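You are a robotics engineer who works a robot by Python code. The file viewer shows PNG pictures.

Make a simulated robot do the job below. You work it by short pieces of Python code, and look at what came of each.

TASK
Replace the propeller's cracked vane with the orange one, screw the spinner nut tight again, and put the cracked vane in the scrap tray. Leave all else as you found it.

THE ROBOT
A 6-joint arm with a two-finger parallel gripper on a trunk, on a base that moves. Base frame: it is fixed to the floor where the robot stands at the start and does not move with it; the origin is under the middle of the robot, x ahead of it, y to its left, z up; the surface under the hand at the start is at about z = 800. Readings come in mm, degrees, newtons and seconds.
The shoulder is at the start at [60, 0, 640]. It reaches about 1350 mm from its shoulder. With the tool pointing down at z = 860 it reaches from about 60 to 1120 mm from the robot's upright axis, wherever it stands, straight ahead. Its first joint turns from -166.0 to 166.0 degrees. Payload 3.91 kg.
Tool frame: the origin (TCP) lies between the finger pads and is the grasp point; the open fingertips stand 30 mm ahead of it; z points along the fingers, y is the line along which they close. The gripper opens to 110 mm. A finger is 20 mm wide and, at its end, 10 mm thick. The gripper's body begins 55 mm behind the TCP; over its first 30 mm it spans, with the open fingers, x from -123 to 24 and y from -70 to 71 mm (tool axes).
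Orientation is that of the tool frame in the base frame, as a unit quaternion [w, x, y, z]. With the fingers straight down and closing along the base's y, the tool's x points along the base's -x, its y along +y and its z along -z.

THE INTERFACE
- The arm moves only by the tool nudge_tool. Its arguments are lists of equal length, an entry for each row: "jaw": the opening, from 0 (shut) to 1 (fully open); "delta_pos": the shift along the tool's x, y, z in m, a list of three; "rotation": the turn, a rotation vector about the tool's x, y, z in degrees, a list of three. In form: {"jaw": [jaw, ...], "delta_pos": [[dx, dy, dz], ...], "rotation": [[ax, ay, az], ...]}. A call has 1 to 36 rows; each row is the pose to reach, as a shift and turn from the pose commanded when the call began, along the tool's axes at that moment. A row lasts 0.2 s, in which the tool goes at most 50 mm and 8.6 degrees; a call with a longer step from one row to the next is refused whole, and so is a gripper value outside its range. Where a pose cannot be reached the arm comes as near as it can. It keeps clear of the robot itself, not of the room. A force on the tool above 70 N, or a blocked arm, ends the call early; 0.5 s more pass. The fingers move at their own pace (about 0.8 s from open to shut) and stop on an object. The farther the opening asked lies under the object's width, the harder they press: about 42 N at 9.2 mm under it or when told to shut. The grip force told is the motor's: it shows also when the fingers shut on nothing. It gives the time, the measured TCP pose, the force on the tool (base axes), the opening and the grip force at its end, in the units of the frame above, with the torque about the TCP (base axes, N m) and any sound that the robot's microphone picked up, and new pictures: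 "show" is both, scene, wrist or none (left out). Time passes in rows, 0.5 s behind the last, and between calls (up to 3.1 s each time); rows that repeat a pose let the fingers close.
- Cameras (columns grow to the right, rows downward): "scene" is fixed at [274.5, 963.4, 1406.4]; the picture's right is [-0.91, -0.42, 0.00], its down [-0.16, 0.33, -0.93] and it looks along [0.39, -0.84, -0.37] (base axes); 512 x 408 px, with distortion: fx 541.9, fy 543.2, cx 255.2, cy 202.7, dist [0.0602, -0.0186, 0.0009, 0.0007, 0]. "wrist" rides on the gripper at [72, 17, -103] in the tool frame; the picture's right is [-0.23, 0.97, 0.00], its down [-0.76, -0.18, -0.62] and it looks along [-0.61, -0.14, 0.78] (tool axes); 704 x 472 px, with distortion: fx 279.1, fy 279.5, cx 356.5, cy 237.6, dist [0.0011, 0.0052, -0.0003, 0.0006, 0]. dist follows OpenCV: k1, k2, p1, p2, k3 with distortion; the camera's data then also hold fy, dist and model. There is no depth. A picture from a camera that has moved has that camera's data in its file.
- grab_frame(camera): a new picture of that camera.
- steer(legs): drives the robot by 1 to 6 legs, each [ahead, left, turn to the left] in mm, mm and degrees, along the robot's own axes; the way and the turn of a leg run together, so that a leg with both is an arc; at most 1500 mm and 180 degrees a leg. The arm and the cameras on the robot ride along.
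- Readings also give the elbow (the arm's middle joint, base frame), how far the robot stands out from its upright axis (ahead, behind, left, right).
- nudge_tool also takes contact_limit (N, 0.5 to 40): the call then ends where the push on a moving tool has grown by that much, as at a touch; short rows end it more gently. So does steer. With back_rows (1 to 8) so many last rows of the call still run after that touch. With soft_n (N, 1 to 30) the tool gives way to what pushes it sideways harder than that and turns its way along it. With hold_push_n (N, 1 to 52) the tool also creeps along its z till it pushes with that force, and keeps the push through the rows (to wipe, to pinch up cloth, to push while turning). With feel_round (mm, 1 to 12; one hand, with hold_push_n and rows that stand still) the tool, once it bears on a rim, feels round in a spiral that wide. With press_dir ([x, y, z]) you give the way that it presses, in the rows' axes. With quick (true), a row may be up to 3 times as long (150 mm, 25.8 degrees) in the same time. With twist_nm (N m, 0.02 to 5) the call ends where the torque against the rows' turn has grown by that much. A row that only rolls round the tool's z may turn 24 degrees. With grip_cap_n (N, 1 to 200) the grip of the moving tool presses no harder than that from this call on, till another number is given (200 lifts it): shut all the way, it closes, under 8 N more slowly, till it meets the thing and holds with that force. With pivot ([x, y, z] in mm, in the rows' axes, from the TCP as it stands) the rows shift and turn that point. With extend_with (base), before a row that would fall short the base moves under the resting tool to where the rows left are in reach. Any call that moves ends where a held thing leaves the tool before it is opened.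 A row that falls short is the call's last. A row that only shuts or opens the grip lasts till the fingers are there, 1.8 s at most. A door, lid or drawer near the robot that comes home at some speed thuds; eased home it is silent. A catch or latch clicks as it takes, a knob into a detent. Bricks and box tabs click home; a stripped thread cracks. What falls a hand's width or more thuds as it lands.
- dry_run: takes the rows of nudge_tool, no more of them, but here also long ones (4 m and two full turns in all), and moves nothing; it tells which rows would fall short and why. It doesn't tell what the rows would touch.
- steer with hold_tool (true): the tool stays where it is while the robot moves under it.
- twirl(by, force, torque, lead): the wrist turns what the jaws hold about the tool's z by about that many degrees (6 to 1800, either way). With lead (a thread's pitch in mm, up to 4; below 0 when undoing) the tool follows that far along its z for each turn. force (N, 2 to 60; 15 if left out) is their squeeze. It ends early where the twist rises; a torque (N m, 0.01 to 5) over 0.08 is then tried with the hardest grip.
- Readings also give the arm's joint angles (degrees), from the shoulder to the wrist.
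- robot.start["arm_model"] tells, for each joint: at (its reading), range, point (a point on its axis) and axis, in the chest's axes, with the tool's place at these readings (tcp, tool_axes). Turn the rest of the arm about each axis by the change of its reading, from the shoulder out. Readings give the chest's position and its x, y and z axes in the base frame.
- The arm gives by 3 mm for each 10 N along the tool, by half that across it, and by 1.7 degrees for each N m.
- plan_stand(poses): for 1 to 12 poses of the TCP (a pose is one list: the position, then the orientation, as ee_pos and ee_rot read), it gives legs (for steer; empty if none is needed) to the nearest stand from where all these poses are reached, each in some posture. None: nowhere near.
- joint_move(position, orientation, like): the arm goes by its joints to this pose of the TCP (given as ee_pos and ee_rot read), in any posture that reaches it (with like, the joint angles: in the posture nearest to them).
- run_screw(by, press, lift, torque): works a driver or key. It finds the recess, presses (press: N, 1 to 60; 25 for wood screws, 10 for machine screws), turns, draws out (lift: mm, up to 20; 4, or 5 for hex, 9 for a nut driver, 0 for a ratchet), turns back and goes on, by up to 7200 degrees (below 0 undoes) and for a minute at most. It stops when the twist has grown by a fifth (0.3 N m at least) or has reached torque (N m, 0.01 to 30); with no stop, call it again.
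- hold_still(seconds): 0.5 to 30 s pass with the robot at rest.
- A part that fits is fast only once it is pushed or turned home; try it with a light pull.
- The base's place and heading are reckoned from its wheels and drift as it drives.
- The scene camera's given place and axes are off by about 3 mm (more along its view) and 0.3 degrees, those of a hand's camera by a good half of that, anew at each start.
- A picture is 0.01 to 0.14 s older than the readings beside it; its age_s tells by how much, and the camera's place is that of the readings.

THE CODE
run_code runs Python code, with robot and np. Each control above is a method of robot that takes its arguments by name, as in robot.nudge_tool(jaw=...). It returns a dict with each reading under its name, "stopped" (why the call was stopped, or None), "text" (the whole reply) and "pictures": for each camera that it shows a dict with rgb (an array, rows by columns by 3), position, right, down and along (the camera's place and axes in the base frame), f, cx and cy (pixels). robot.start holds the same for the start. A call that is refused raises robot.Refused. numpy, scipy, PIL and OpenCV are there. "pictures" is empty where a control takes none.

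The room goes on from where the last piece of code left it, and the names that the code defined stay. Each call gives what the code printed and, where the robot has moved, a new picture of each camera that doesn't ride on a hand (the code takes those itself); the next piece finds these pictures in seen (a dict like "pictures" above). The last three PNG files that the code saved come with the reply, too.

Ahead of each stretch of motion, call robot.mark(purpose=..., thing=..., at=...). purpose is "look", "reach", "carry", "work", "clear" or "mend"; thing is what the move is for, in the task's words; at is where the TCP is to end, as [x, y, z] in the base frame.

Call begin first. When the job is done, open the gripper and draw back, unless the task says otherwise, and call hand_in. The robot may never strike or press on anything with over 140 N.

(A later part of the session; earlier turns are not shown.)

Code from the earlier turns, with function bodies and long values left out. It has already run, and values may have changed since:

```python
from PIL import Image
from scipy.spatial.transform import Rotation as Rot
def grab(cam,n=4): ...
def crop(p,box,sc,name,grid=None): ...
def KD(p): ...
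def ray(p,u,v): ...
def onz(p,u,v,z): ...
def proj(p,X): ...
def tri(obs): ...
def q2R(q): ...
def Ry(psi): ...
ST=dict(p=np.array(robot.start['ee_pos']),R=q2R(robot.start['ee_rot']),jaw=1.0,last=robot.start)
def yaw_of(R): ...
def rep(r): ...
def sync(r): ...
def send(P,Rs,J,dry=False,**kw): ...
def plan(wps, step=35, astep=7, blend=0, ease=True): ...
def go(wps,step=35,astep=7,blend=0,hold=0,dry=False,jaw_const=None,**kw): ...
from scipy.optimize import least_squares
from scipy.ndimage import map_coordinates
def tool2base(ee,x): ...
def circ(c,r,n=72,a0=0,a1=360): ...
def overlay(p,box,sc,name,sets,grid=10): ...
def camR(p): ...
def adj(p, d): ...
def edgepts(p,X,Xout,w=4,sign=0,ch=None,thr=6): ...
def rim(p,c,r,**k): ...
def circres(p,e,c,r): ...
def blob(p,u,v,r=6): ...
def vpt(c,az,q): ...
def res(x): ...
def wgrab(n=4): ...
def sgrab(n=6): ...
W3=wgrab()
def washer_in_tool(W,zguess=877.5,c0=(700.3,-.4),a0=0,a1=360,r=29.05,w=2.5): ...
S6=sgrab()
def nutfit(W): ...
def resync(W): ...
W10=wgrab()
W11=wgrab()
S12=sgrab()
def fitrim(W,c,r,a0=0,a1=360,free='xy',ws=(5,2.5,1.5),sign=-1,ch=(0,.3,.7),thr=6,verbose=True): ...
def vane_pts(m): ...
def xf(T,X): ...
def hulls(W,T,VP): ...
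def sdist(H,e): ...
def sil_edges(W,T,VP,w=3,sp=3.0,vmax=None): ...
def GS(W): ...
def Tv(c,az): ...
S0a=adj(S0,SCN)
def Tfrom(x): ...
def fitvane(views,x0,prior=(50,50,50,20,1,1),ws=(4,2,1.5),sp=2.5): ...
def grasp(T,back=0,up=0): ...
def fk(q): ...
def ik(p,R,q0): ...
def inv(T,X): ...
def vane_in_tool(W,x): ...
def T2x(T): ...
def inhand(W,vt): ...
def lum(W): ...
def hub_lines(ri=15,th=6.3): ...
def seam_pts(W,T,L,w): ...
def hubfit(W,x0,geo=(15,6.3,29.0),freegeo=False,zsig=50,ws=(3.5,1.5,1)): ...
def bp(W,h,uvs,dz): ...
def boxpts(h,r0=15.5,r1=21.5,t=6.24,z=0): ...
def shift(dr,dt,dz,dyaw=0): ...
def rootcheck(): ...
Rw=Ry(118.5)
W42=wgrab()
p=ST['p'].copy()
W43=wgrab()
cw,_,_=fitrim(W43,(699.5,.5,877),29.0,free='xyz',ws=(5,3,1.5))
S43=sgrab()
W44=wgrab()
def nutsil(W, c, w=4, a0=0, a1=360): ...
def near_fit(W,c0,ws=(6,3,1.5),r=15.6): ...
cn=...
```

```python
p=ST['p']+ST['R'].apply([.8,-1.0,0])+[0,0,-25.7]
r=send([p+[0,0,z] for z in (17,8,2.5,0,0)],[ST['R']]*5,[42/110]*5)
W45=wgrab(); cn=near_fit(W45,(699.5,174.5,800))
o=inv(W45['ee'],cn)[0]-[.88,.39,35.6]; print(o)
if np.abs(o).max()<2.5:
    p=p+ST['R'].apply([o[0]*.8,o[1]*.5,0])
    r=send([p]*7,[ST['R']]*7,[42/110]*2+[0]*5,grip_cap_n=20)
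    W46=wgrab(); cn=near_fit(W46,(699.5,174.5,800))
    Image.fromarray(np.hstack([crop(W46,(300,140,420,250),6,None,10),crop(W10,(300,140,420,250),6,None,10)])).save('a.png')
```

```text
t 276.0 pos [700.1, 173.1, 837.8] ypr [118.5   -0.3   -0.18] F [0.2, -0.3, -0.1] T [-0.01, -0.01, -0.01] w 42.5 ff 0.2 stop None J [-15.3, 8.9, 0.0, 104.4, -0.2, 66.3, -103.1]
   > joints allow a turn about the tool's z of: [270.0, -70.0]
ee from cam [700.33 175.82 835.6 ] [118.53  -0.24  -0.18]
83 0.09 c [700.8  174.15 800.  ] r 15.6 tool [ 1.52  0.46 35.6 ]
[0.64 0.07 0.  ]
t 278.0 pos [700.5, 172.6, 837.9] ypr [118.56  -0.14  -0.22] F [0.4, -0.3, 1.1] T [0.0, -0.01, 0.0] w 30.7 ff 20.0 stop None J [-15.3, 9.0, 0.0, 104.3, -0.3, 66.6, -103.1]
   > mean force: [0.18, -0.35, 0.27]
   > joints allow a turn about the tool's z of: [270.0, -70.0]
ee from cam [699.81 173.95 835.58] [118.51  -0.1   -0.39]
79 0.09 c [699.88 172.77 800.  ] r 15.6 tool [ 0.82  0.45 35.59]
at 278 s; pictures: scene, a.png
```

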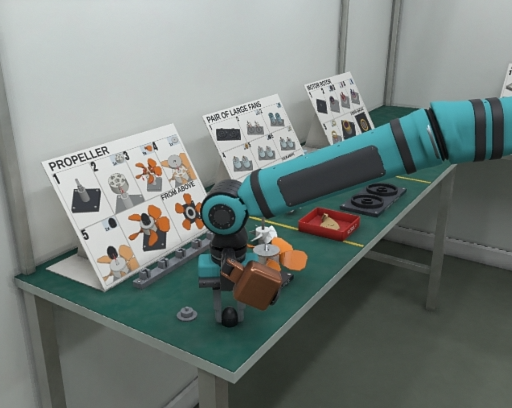

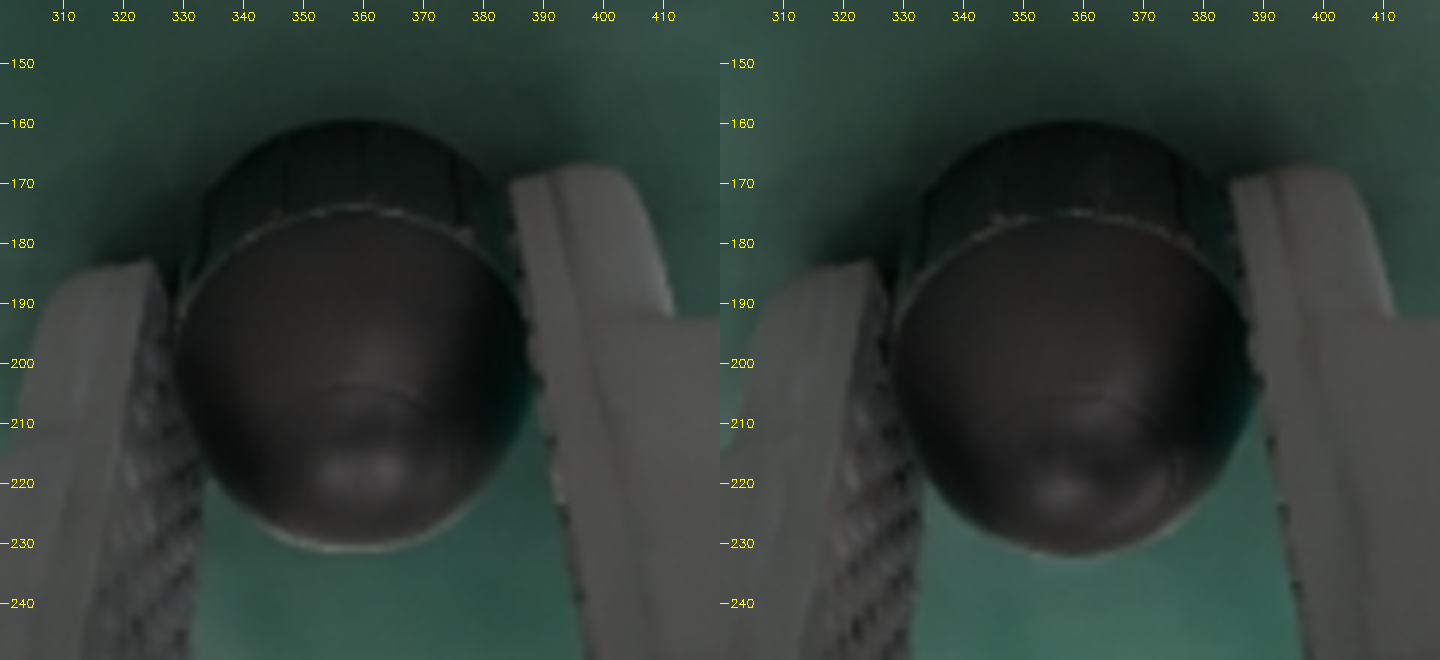

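```python
robot.mark(purpose='carry',thing='spinner nut',at=[700,0,919])
p0=ST['p'].copy(); print(p0)
r=go([(p0+[0,0,50],None,None),((700,145,952),None,None),((700.3,4,955),None,None),((700.3,-.3,933),None,None)],step=20,blend=1.0,hold=2,jaw_const=0)
W47=wgrab(); cw,_,_=fitrim(W47,(700.3,.3,877.1),29.0,a0=298-85,a1=298+85,ws=(5,3,1.5))
nb=tool2base(W47['ee'],[.15,0,35.7]); print('nut',nb,'off',cw-nb)
overlay(W47,(280,90,440,250),7,'a.png',[circ(cw,29)])
```

```text
[700.77 173.81 836.3 ]
t 281.7 pos [700.3, -2.0, 937.0] ypr [118.56  -0.08  -0.31] F [-0.1, 1.1, -0.6] T [0.0, -0.02, 0.02] w 30.7 ff 19.7 stop None J [0.1, 4.5, 0.0, 99.0, -0.2, 76.2, -118.5]
   > mean force: [-0.02, -0.38, -0.48]
   > joints allow a turn about the tool's z of: [290.0, -50.0]
ee from cam [700.38  -1.42 934.53] [118.49  -0.01  -0.37]
90 0.1 c [700.16  -0.41 877.1 ] r 29.0 tool [-1.33 -0.46 57.42]
nut [700.45  -1.79 898.83] off [ -0.3    1.38 -21.73]
at 282 s; pictures: scene, a.png
```

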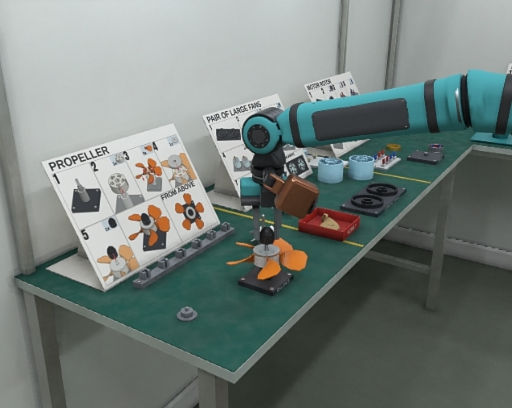

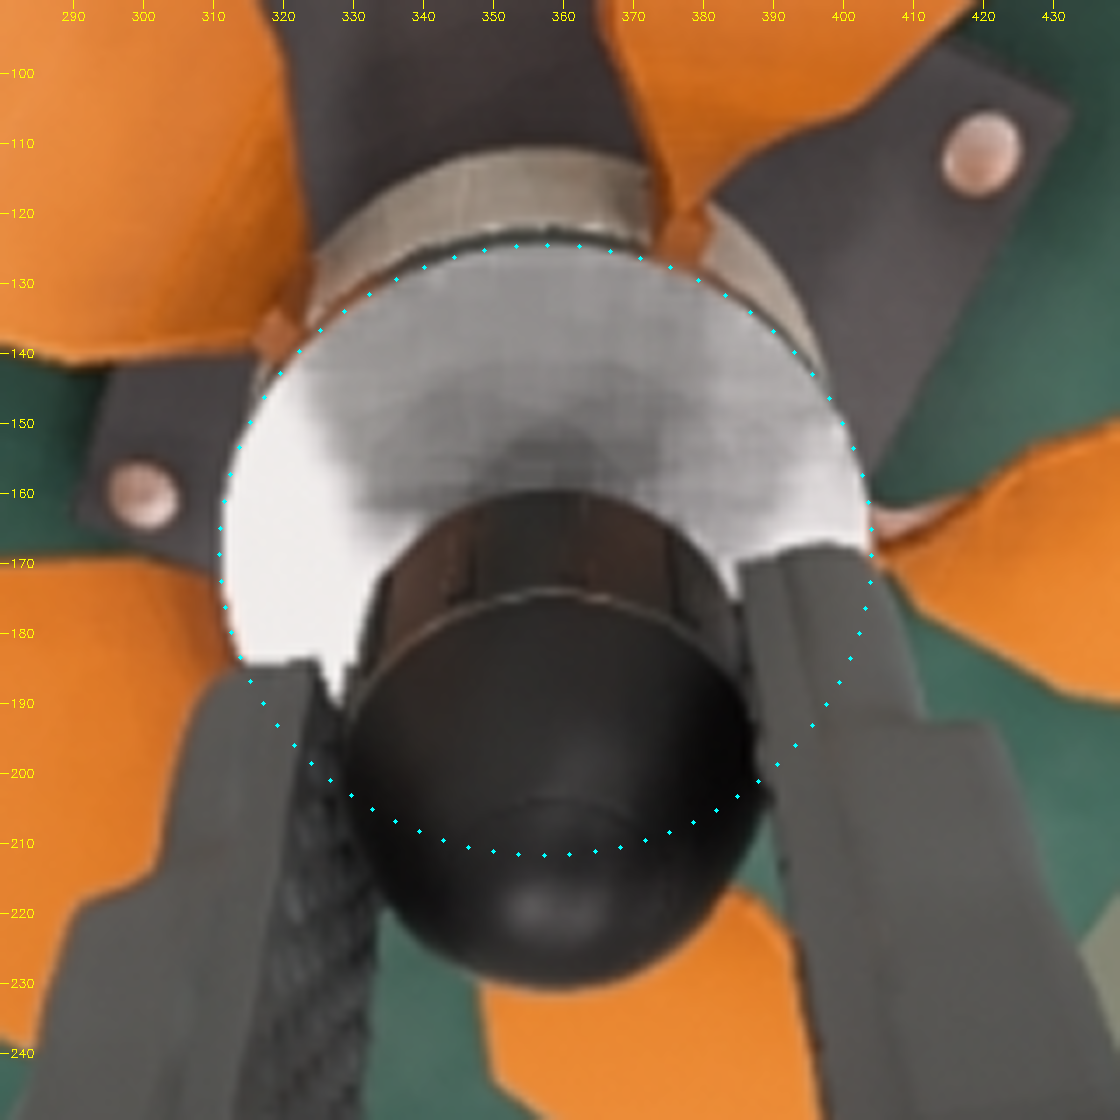

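```python
p=ST['p']+[0,1.0,-6.0]
r=send([p+[0,0,3],p+[0,0,1],p,p],[ST['R']]*4,[0]*4,contact_limit=3)
def nutcheck():
    W=wgrab(); cw,_,_=fitrim(W,(700.3,.3,877.1),29.0,a0=yaw_of(W['ee'][1])[0]+180-80,a1=yaw_of(W['ee'][1])[0]+180+80,ws=(5,3,1.5))
    nb=tool2base(W['ee'],[.15,0,35.7]); print('nut',nb,'off',cw-nb)
    overlay(W,(280,90,440,250),7,'a.png',[circ(cw,29)]); return W,cw-nb
W48,off=nutcheck()
```

```text
t 282.7 pos [698.4, -1.2, 929.6] ypr [118.56  -0.1   -0.06] F [0.9, 0.7, 1.0] T [0.06, -0.03, 0.0] w 30.7 ff 20.6 stop None J [0.0, 4.7, 0.0, 99.6, -0.1, 75.5, -118.5]
   > joints allow a turn about the tool's z of: [290.0, -50.0]
ee from cam [701.05  -0.42 927.82] [118.52  -0.08  -0.2 ]
90 0.1 c [700.29   0.11 877.1 ] r 29.0 tool [-1.02  0.39 50.71]
nut [701.17  -0.68 892.12] off [ -0.88   0.79 -15.02]
at 283 s; pictures: scene, a.png
```

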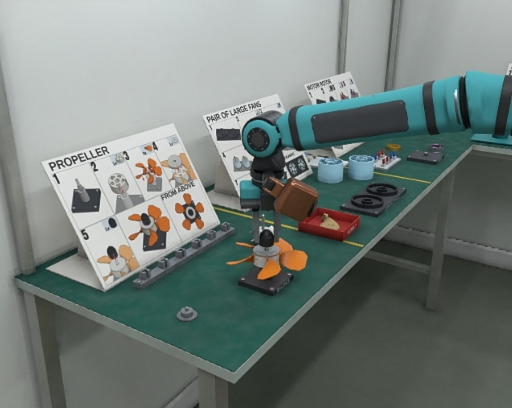

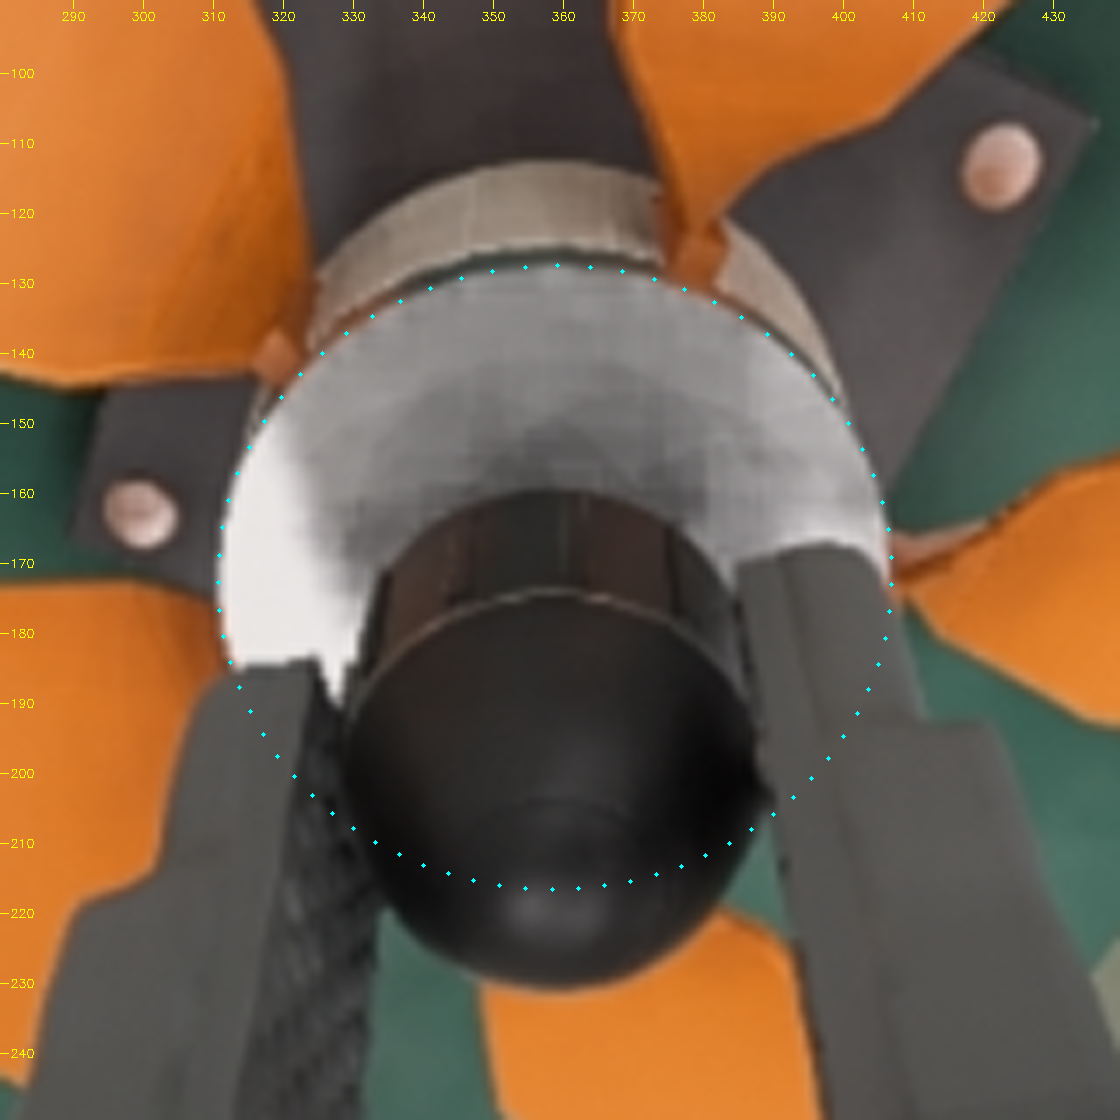

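```python
p=ST['p']+[-.4,.8,0]
r=send([p]+[p-[0,0,z] for z in (1,2.5,4,5.5,7,8,9,10,11)],[ST['R']]*10,[0]*10,contact_limit=4)
W49,off=nutcheck()
```

```text
t 284.8 pos [700.2, -0.2, 921.4] ypr [118.56  -0.08  -0.31] F [2.5, -3.0, 1.2] T [-0.05, -0.09, 0.0] w 30.6 ff 20.1 stop stopped in row 8: the force on the tool changed by as much as was asked; the commanded pose now lies on the row's line, as far along as the tool got J [-0.1, 4.7, 0.0, 100.3, -0.3, 74.6, -118.3]
   > joints allow a turn about the tool's z of: [290.0, -50.0]
   > stopped in row 8: the force on the tool changed by as much as was asked; the commanded pose now lies on the row's line, as far along as the tool got
ee from cam [698.83   1.63 920.95] [118.55  -0.09  -0.33]
90 0.1 c [698.38   1.38 877.1 ] r 29.0 tool [-0.25  0.46 43.85]
nut [698.96   1.29 885.26] off [-0.58  0.09 -8.16]
at 285 s; pictures: scene, a.png
```

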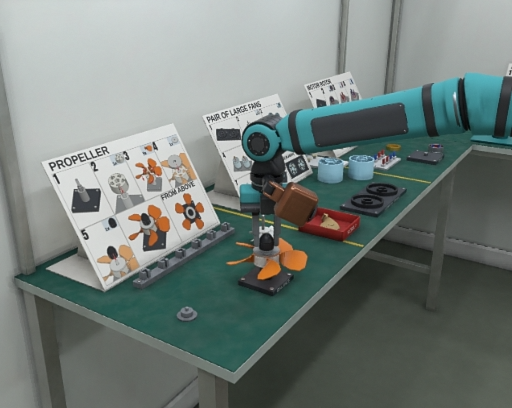

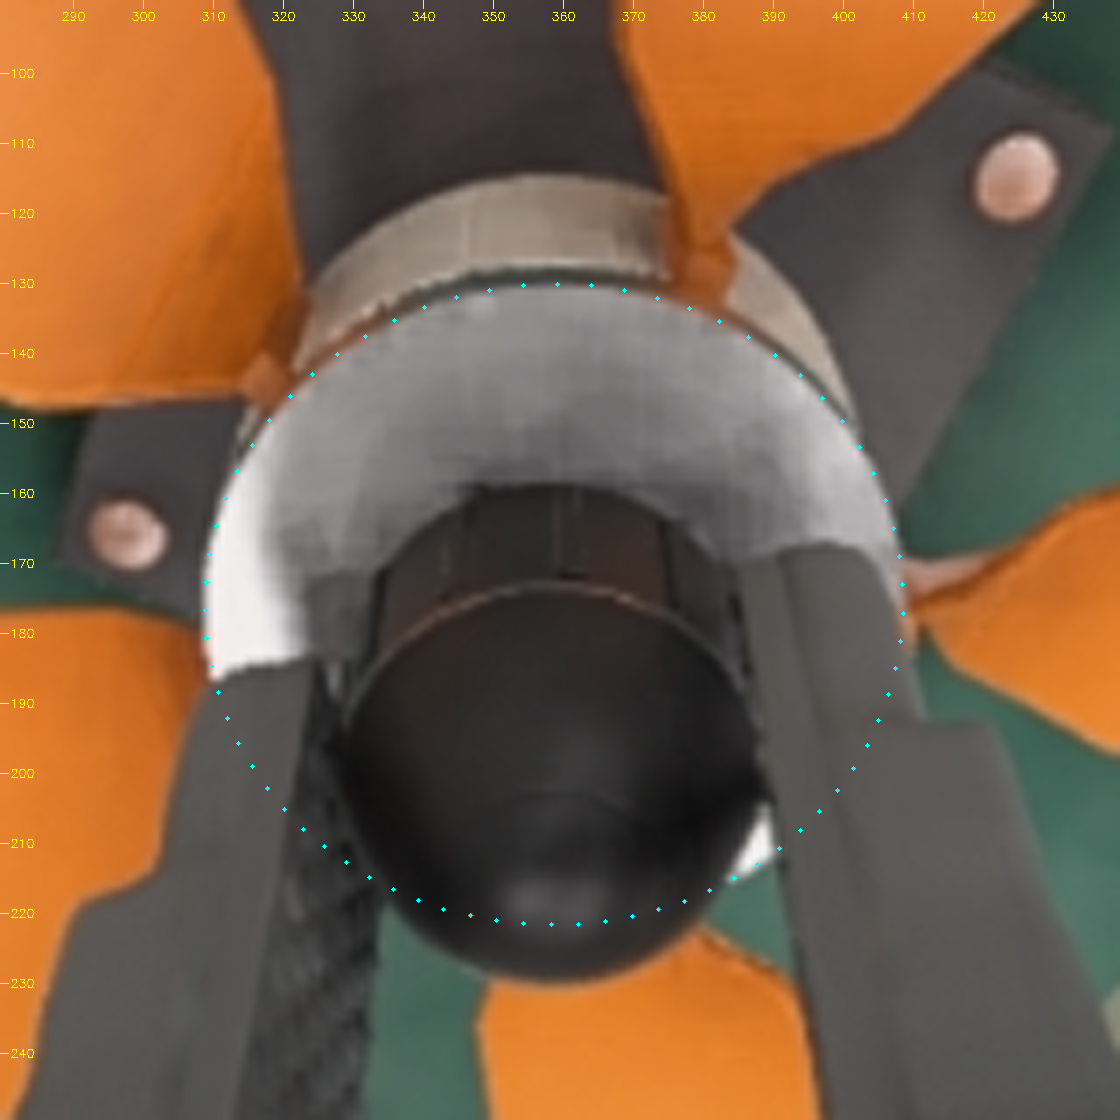

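```python
ST['p']=np.r_[p[:2],920.0]; ST['R']=Rw
p=ST['p']+[.4,-.45,0]
robot.mark(purpose='work',thing='spinner nut',at=[700,0,913])
ang=[0,0,6]+list(range(18,271,12))+[276]
r=send([p]*len(ang),[Rot.from_euler('z',-a,degrees=True)*Rw for a in ang],[0]*len(ang),hold_push_n=4,twist_nm=.35)
W50,off=nutcheck(); nutfit(W50)
```

```text
t 290.4 pos [700.3, -0.1, 919.8] ypr [-157.16    0.07   -0.25] F [0.1, -7.2, 2.7] T [-0.25, -0.05, 0.04] w 30.6 ff 20.1 stop None J [-0.1, 4.8, 0.0, 100.3, -0.3, 74.7, 157.4]
   > joints allow a turn about the tool's z of: [10.0, -330.0]
ee from cam [699.25   1.78 918.42] [-157.19   -0.09   -0.17]
89 0.11 c [699.17   1.18 877.1 ] r 29.0 tool [-0.31  0.38 41.32]
nut [699.45   1.73 882.72] off [-0.27 -0.54 -5.62]
57 0.10606698461278474 c [699.29   1.12 877.5 ] tool [-0.23  0.48 40.93]
[896.75 896.75 896.75]
at 290 s; pictures: scene, a.png
```

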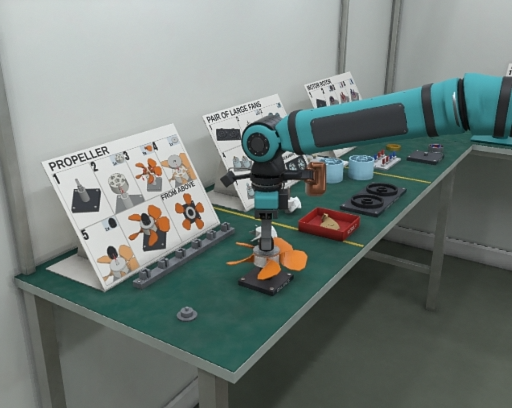

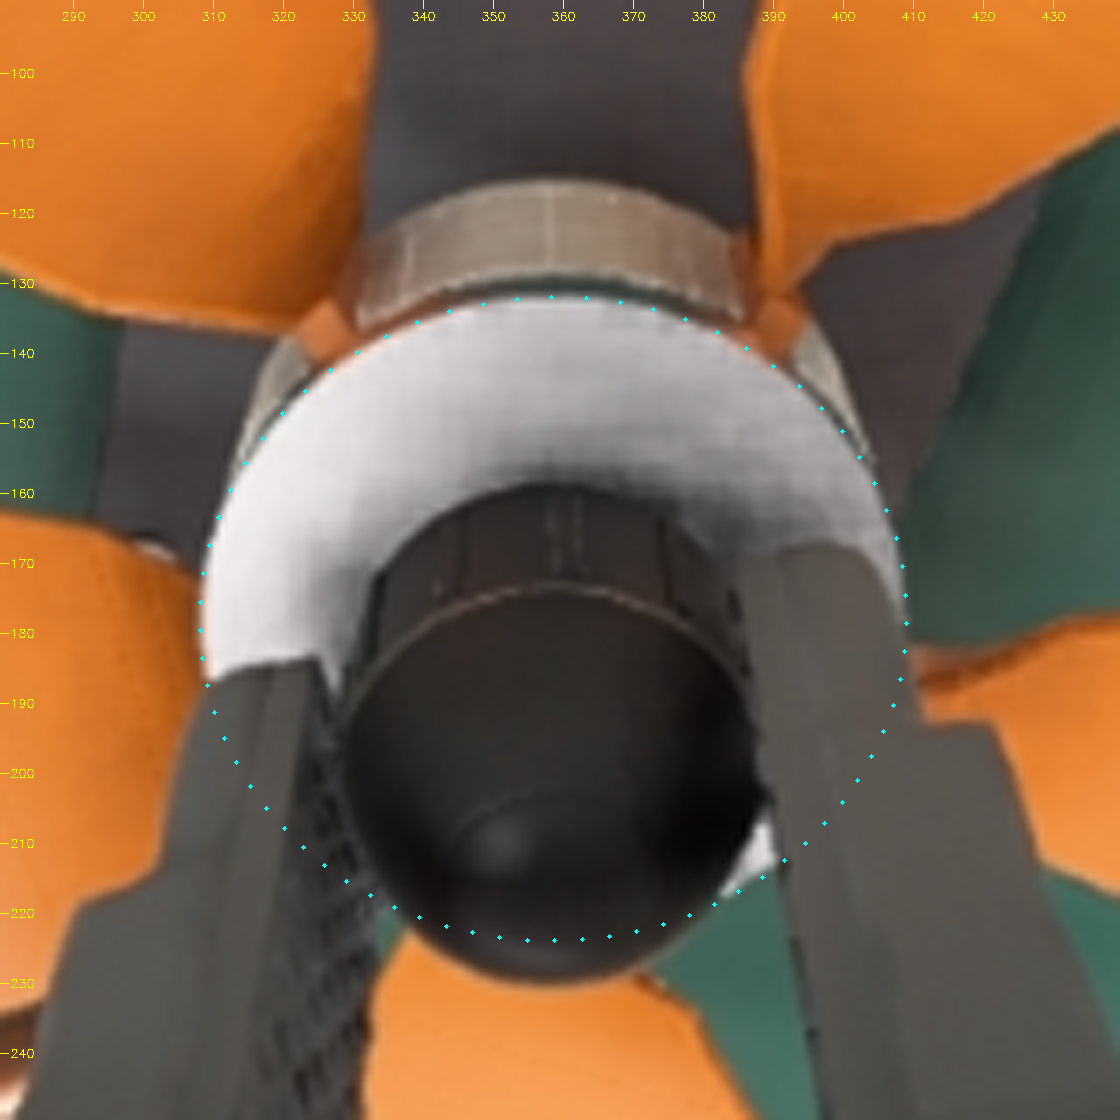

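```python
p=ST['p']+[.4,-.7,0]
send([p],[ST['R']],[0])
r=robot.twirl(by=1800,force=20,torque=0.6,lead=1.25)
rep(r); sync(r)
W51,off=nutcheck(); nutfit(W51)
S51=sgrab(); crop(S51,(230,215,305,285),14,'b.png',5)
```

```text
t 290.7 pos [700.3, -0.2, 919.8] ypr [-157.16    0.07   -0.25] F [-1.8, -3.0, 3.8] T [-0.22, -0.05, 0.03] w 30.6 ff 19.6 stop None J [-0.1, 4.8, 0.0, 100.3, -0.3, 74.7, 157.4]
   > joints allow a turn about the tool's z of: [10.0, -330.0]
t 358.7 pos [700.8, -0.4, 917.1] ypr [-147.23    0.5     0.09] F [-0.1, 0.4, -0.3] T [0.03, 0.0, -0.03] w 47.7 ff 0.0 stop None J [0.0, 5.1, 0.0, 100.4, 0.1, 74.8, 147.3]
   > mean force: [-0.19, 0.05, -0.48]
   > fingers rolled: 1070.0
   > strokes: 7
ee from cam [699.41   1.2  916.35] [-147.3     0.24    0.11]
88 0.09 c [698.68   0.55 877.1 ] r 29.0 tool [-0.87  0.31 39.26]
nut [699.38   1.35 880.65] off [-0.71 -0.81 -3.55]
51 0.082161464477709 c [698.78   0.56 877.5 ] tool [-0.79  0.36 38.86]
[893.4  893.3  893.25]
at 359 s; pictures: scene, a.png, b.png
```

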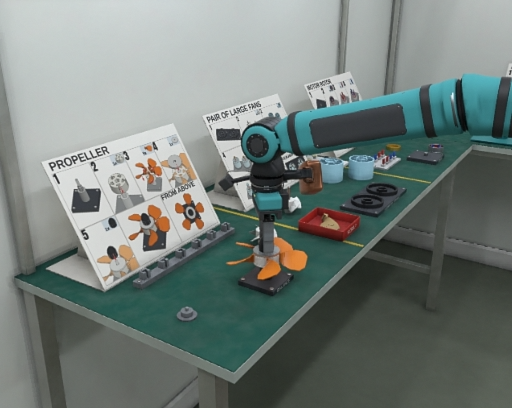

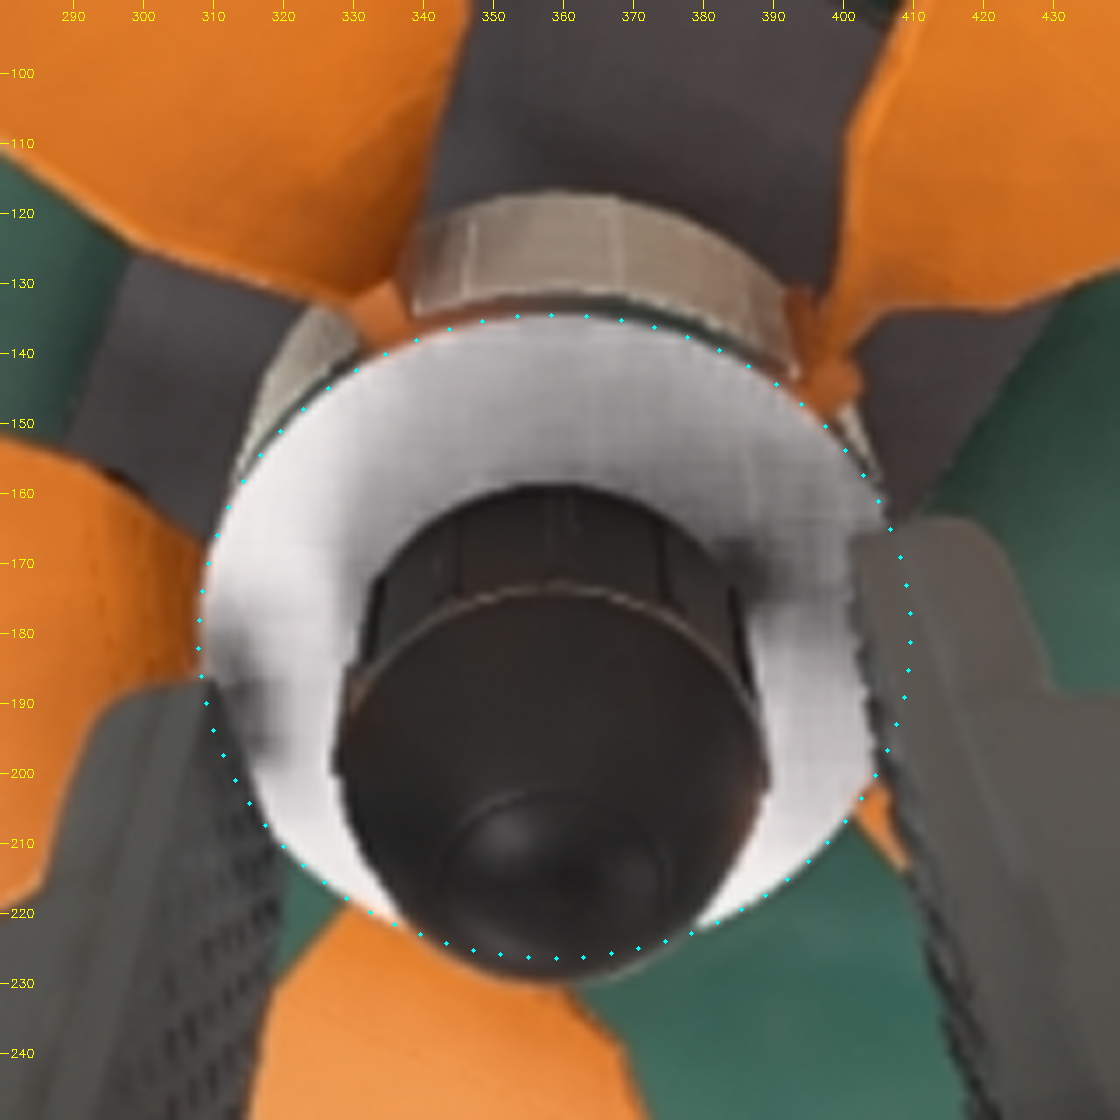

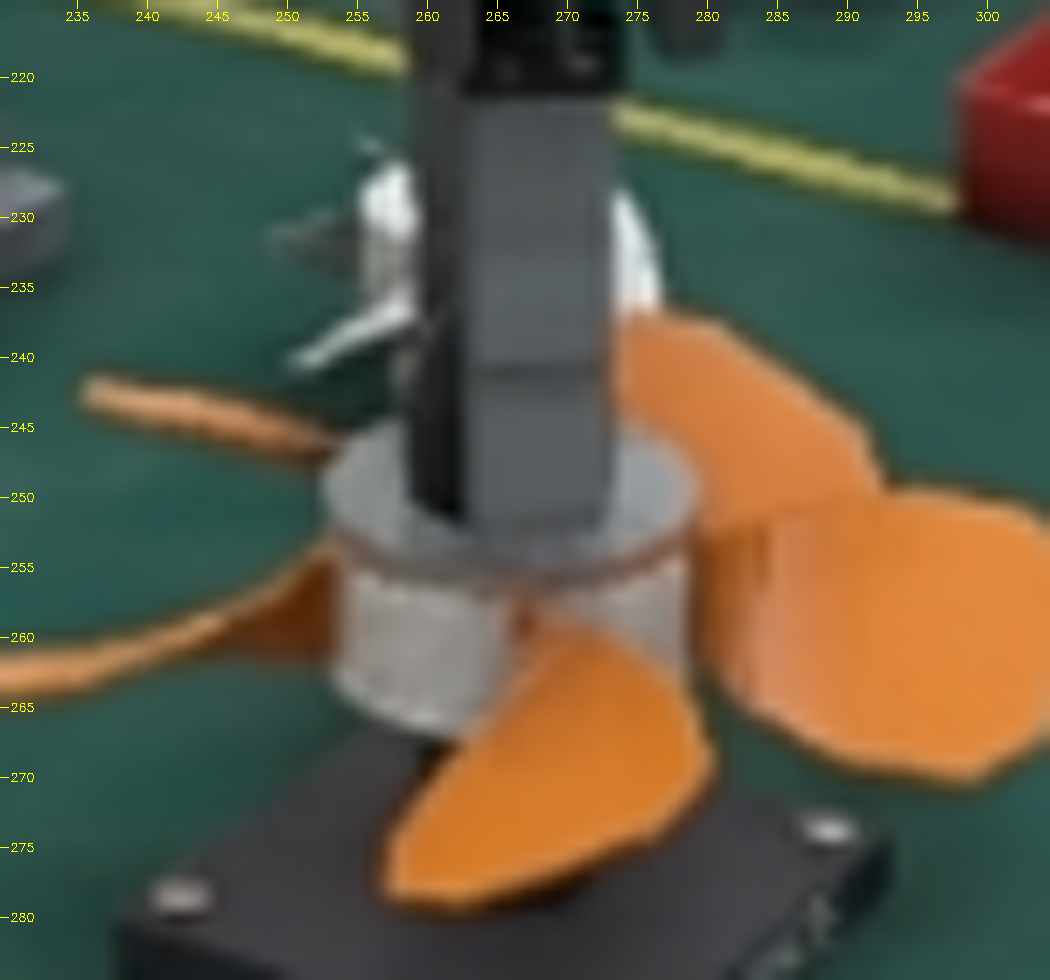

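```python
r=robot.twirl(by=1800,force=20,torque=0.6,lead=1.25)
rep(r); sync(r)
W52,off=nutcheck(); nutfit(W52)
S52=sgrab(); crop(S52,(230,215,305,285),14,'b.png',5)
```

```text
t 392.7 pos [700.1, -0.0, 916.3] ypr [20.28  0.45 -0.08] F [-0.6, 0.5, -0.4] T [-0.02, 0.0, 0.01] w 47.9 ff 0.1 stop the twist at the wrist rose to the torque asked for J [0.0, 5.1, 0.0, 100.5, 0.0, 74.7, -20.2]
   > mean force: [0.17, 0.65, 0.21]
   > fingers rolled: 182.0
   > strokes: 4
   > stopped: the twist at the wrist rose to the torque asked for
ee from cam [698.56  -0.32 916.  ] [20.17  0.61 -0.07]
85 0.13 c [698.67   0.19 877.1 ] r 29.0 tool [-0.69  0.35 38.9 ]
nut [698.04  -0.42 880.3 ] off [ 0.63  0.61 -3.2 ]
46 0.11005141953874775 c [698.66   0.11 877.5 ] tool [-0.64  0.27 38.5 ]
[895.95 895.8  895.85]
at 393 s; pictures: scene, a.png, b.png
```

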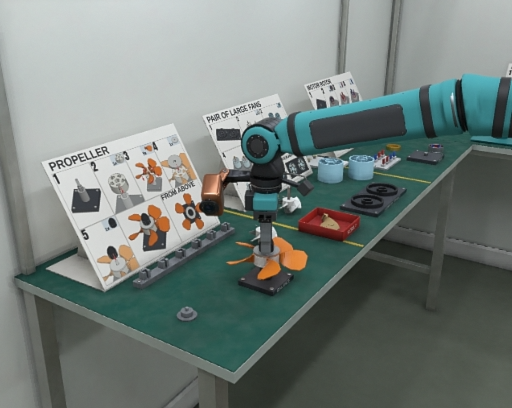

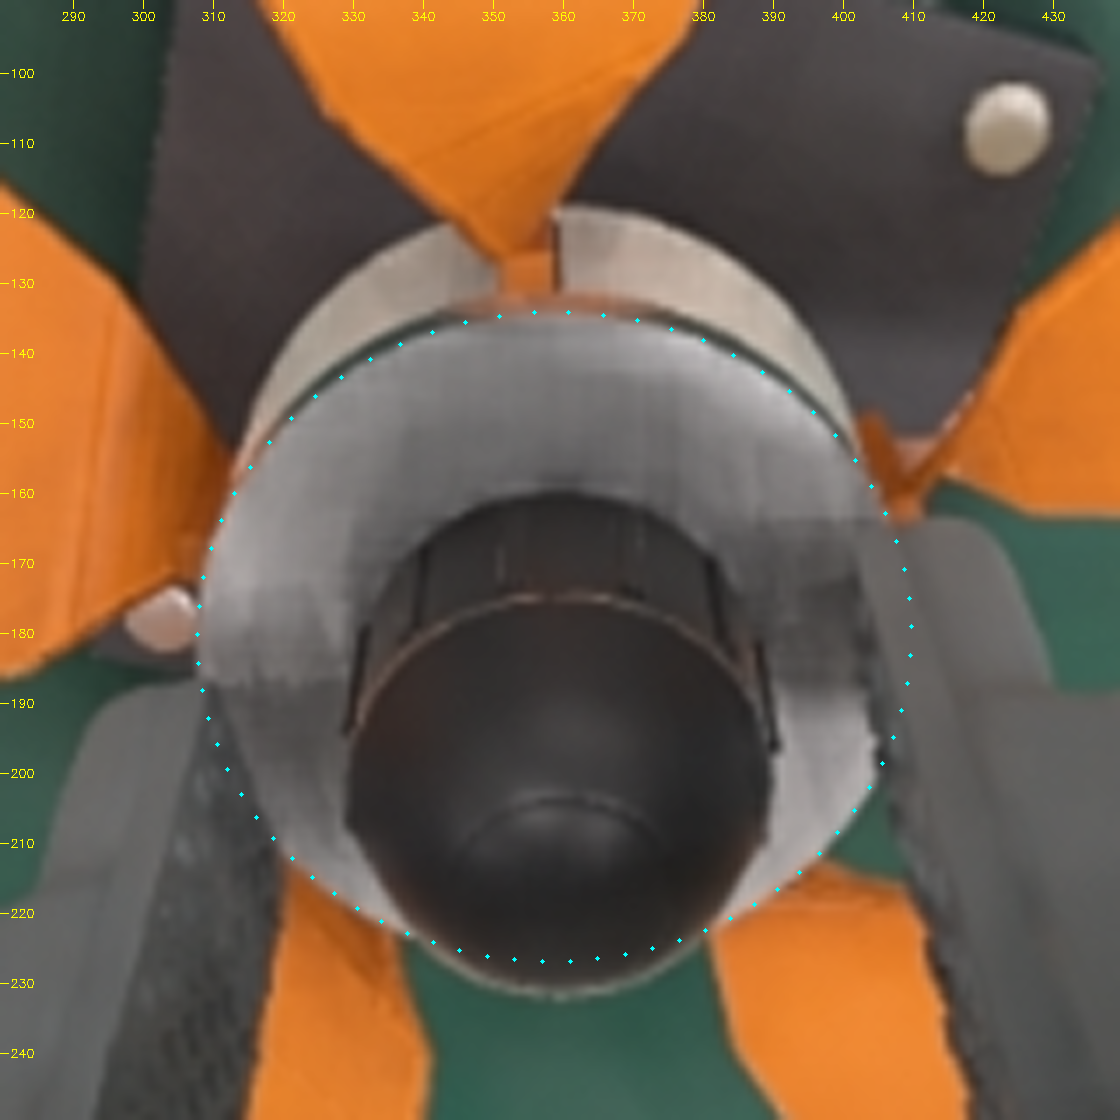

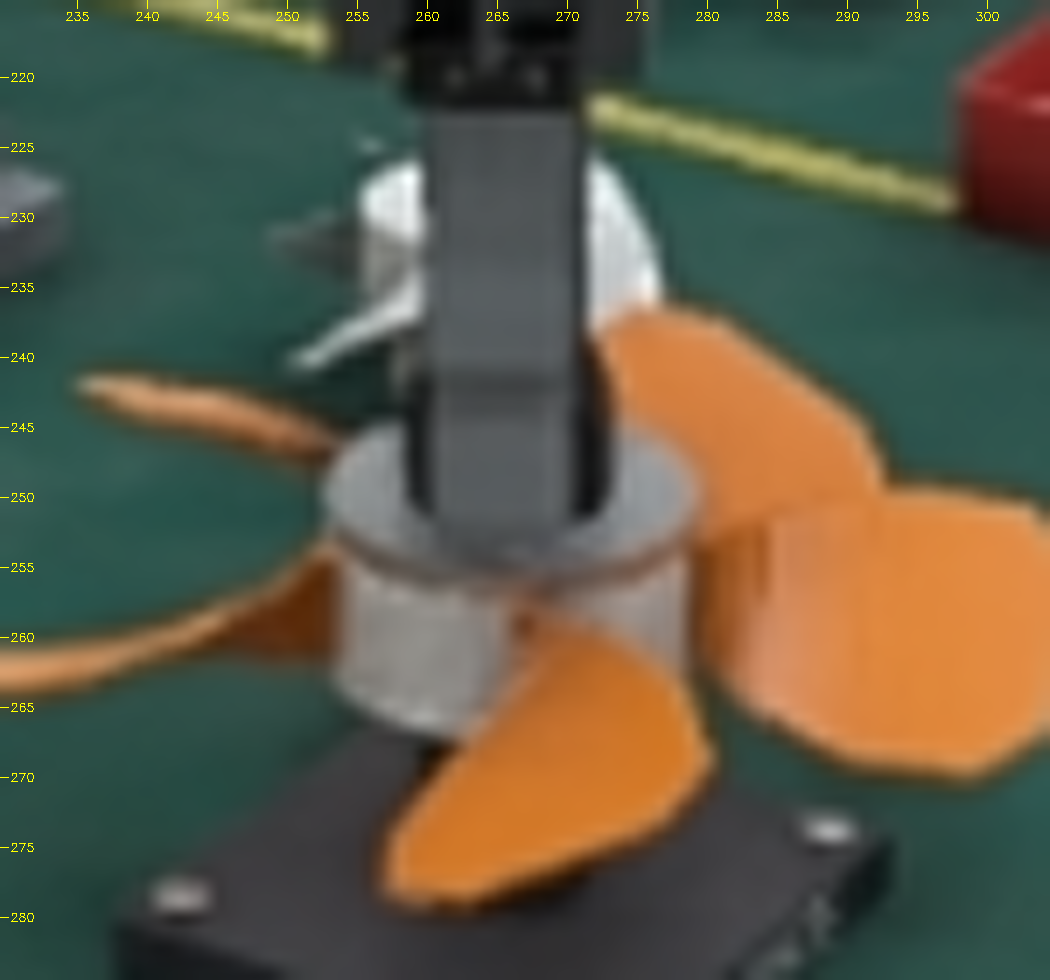

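```python
def ridge(W,c,r,a0,a1,w):
    g=GS(W); A=proj(W,circ(c,r,60,a0,a1));B=proj(W,circ(c,r+1,60,a0,a1)); out=[]
    for a,b in zip(A,B):
        n=(b-a)/np.linalg.norm(b-a); s=np.arange(-w-1.8,w+1.81,.1); q=a+s[:,None]*n
        v=map_coordinates(g,[q[:,1],q[:,0]],order=3,prefilter=False); sc=v[18:-18]-np.maximum(v[:-36],v[36:]); k=sc.argmax()
        if 0<k<len(sc)-1 and sc[k]>5: out.append(q[k+18])
    return np.array(out)
def far_edge(W,c):
    g=lum(W); u=proj(W,c)[0]; 
    return u
def nutmeas(W,name):
    psi=yaw_of(W['ee'][1])[0]
    cw,_,_=fitrim(W,tool2base(W['ee'],[0,0,W['ee'][0][2]-877.1]),29.0,a0=psi+180-115,a1=psi+180+115,free='xyz',ws=(4,2,1.5),verbose=False)
    # silhouette of the nut: near edge, far edge, width
    g=lum(W)
    def edge(p,d,w=5,sg=1):
        s=np.arange(-w,w,.05); q=np.array(p)+s[:,None]*np.array(d); o=np.array(d)[::-1]
        v=np.mean([map_coordinates(g,[q[:,1]+k*o[1],q[:,0]+k*o[0]],order=3,prefilter=False) for k in(-2,-1,0,1,2)],0); return q[(np.gradient(v)*sg).argmax()]
    uc=357.5; a=edge((uc,160),(0,-1)); b=edge((uc,232),(0,1))
    c=tool2base(W['ee'],[0,0,18.5])
    for w in (4,1.5):
        e=ridge(W,c,15.3,psi+193-65,psi+193+65,w); s=least_squares(lambda x:circres(W,e,(x[0],x[1],c[2]),15.3),c[:2],loss='cauchy',f_scale=.3); c[:2]=s.x
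    sh=proj(W,circ(c,15.3,360))[:,1].min()
    print(name,'psi %.0f'%psi,'washer tool',inv(W['ee'],cw)[0],'cw',cw,'near %.2f shoulder %.2f far %.2f len %.2f'%(a[1],sh,b[1],b[1]-a[1]))
for n in (3,5,6,7,8,47,49,50,51,52): nutmeas(globals()['W%d'%n],n)
Image.fromarray(np.hstack([crop(W3,(300,125,415,245),7,None,10),crop(W52,(300,125,415,245),7,None,10)])).save('a.png')
Image.fromarray(np.hstack([crop(S0a,(248,228,285,265),16,None,5),crop(S52,(248,228,285,265),16,None,5),crop(S6,(248,228,285,265),16,None,5)])).save('b.png')
```

```text
3 psi 0 washer tool [ 0.44 -0.46 34.55] cw [700.18   0.73 877.12] near 160.65 shoulder 176.25 far 233.35 len 72.70
5 psi 1 washer tool [-0.22  0.63 37.26] cw [699.65   0.19 876.31] near 160.55 shoulder 176.22 far 232.60 len 72.05
6 psi 151 washer tool [-0.04  0.6  40.42] cw [700.13   0.27 877.93] near 159.60 shoulder 174.66 far 231.75 len 72.15
7 psi 49 washer tool [-0.38 -0.25 41.47] cw [700.44   0.66 876.86] near 161.15 shoulder 176.41 far 233.45 len 72.30
8 psi 149 washer tool [ 0.3  -0.23 46.84] cw [699.77   1.39 877.83] near 159.55 shoulder 175.09 far 232.35 len 72.80
47 psi 118 washer tool [-1.51 -0.54 58.18] cw [700.14  -0.22 876.34] near 159.50 shoulder 174.16 far 231.15 len 71.65
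49 psi 119 washer tool [-0.02  0.52 42.96] cw [698.43   1.15 878.  ] near 158.50 shoulder 173.20 far 230.15 len 71.65
50 psi -157 washer tool [-0.56  0.27 42.24] cw [698.91   1.18 876.18] near 158.50 shoulder 173.37 far 230.40 len 71.90
51 psi -147 washer tool [-0.94  0.28 39.56] cw [698.6    0.54 876.79] near 158.55 shoulder 173.49 far 229.85 len 71.30
52 psi 20 washer tool [-0.42  0.44 37.99] cw [698.4    0.19 878.01] near 159.70 shoulder 174.45 far 230.35 len 70.65
at 393 s; pictures: a.png, b.png
```

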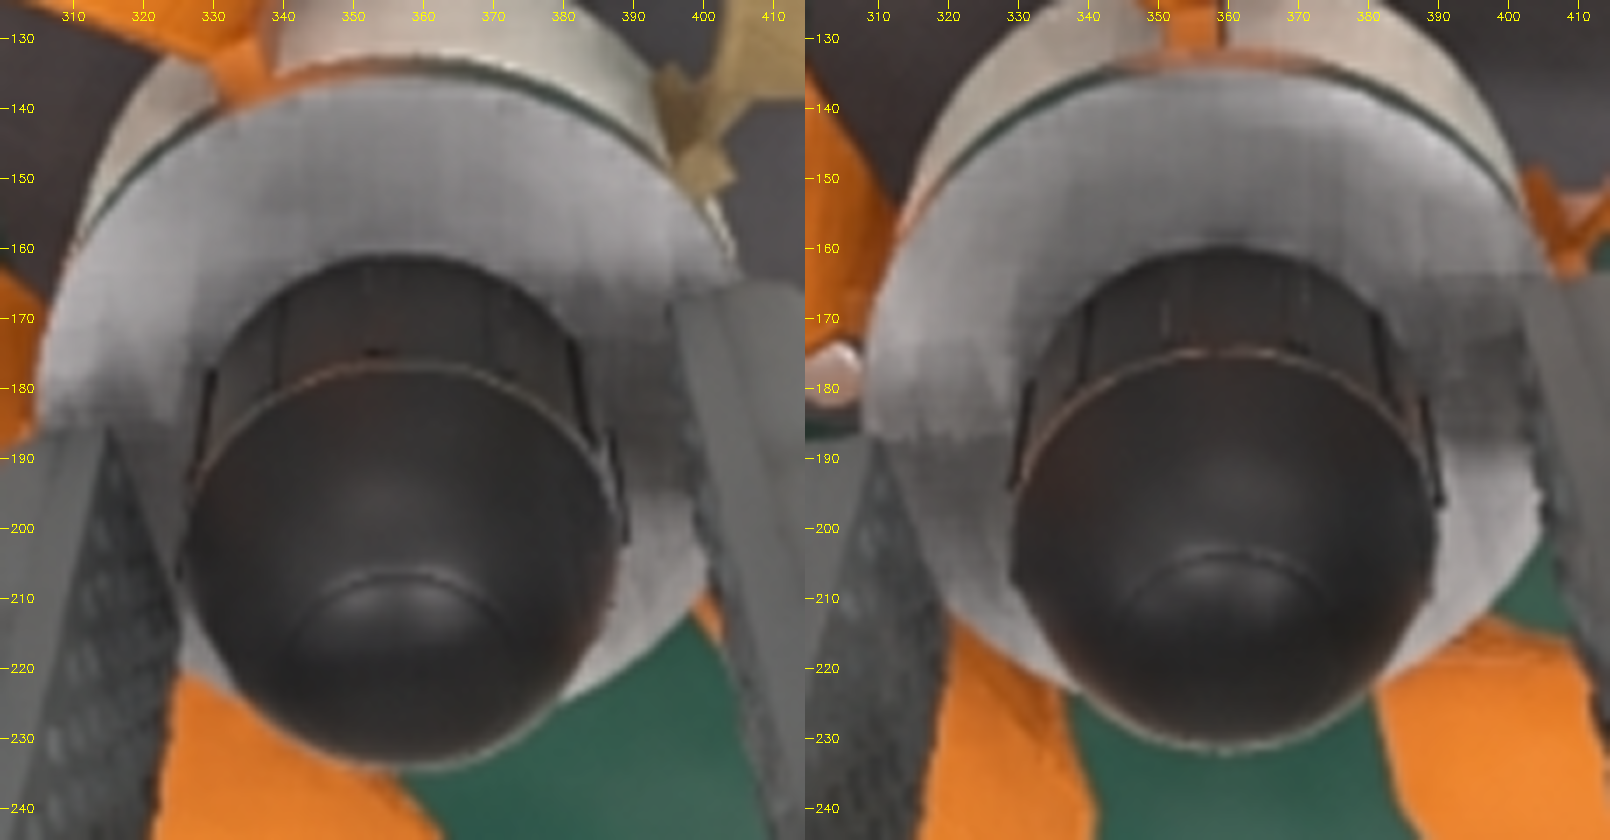

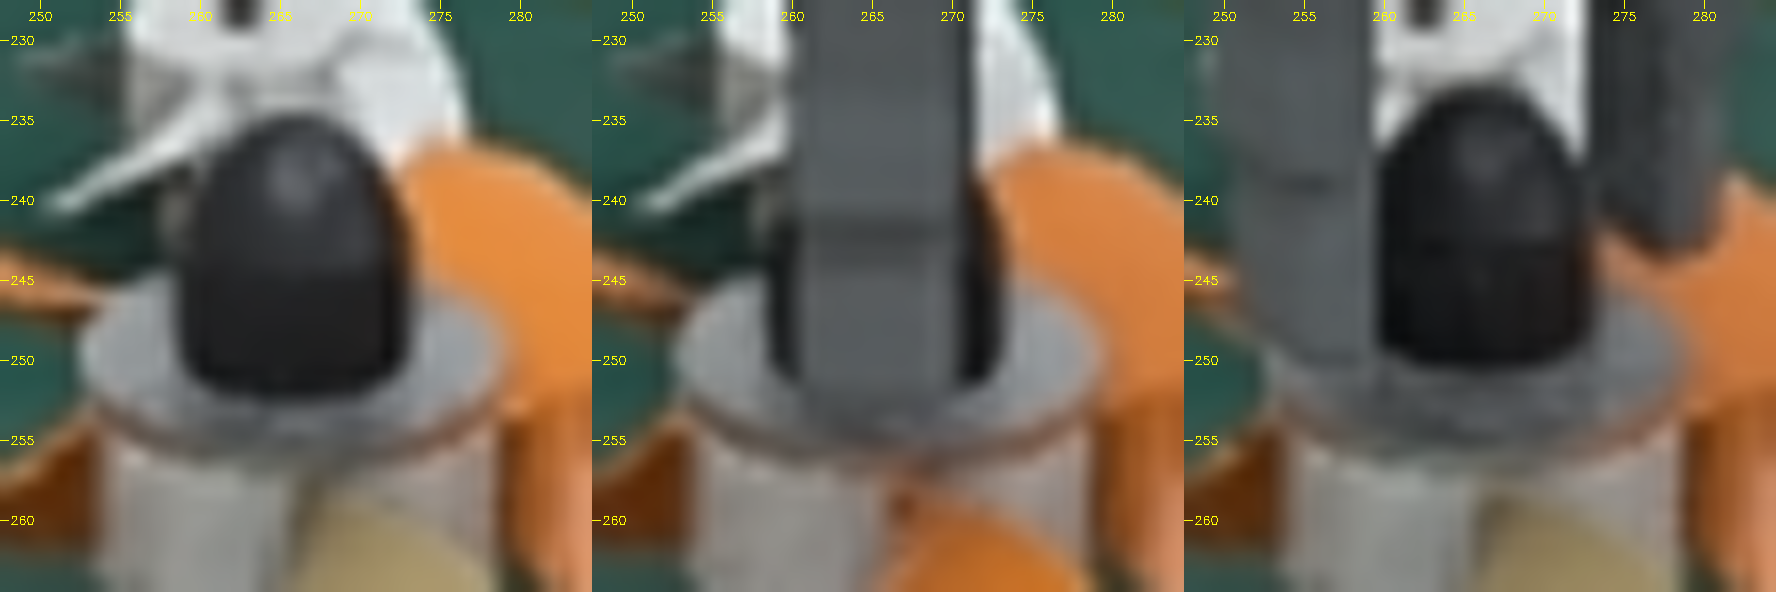

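```python
resync(W52); p=ST['p'].copy(); R=ST['R']
p=p+R.apply([-.3,.3,0])+[0,0,-2.5]
def rz(a): return R*Rot.from_euler('z',a,degrees=True)
r=send([p]*5,[R]*5,[40/110]*2+[0]*3,grip_cap_n=200)
ang=[.5,1,1.5,2,2.5,3,3,3]
r=send([p]*len(ang),[rz(a) for a in ang],[0]*len(ang),twist_nm=.7)
W53=wgrab(); Image.fromarray(np.hstack([crop(W52,(300,125,415,245),7,None,10),crop(W53,(300,125,415,245),7,None,10)])).save('a.png')
```

```text
t 394.1 pos [700.1, -0.5, 913.7] ypr [20.28  0.68 -0.12] F [-4.2, -1.2, 0.2] T [0.19, 0.17, -0.17] w 30.9 ff 42.3 stop None J [0.0, 5.2, 0.0, 100.6, -0.1, 74.7, -20.2]
   > mean force: [-2.55, -0.37, 0.12]
   > joints allow a turn about the tool's z of: [190.0, -150.0]
t 396.2 pos [700.3, -0.4, 913.7] ypr [17.95  0.47  0.04] F [-4.1, 0.3, 0.3] T [-0.1, 0.07, 0.42] w 30.9 ff 41.6 stop None J [0.0, 5.1, 0.0, 100.7, 0.0, 74.5, -18.0]
   > mean force: [-2.94, -0.22, 0.94]
   > joints allow a turn about the tool's z of: [190.0, -150.0]
ee from cam [699.59  -0.09 911.98] [17.99  0.64  0.02]
at 396 s; pictures: scene, a.png
```

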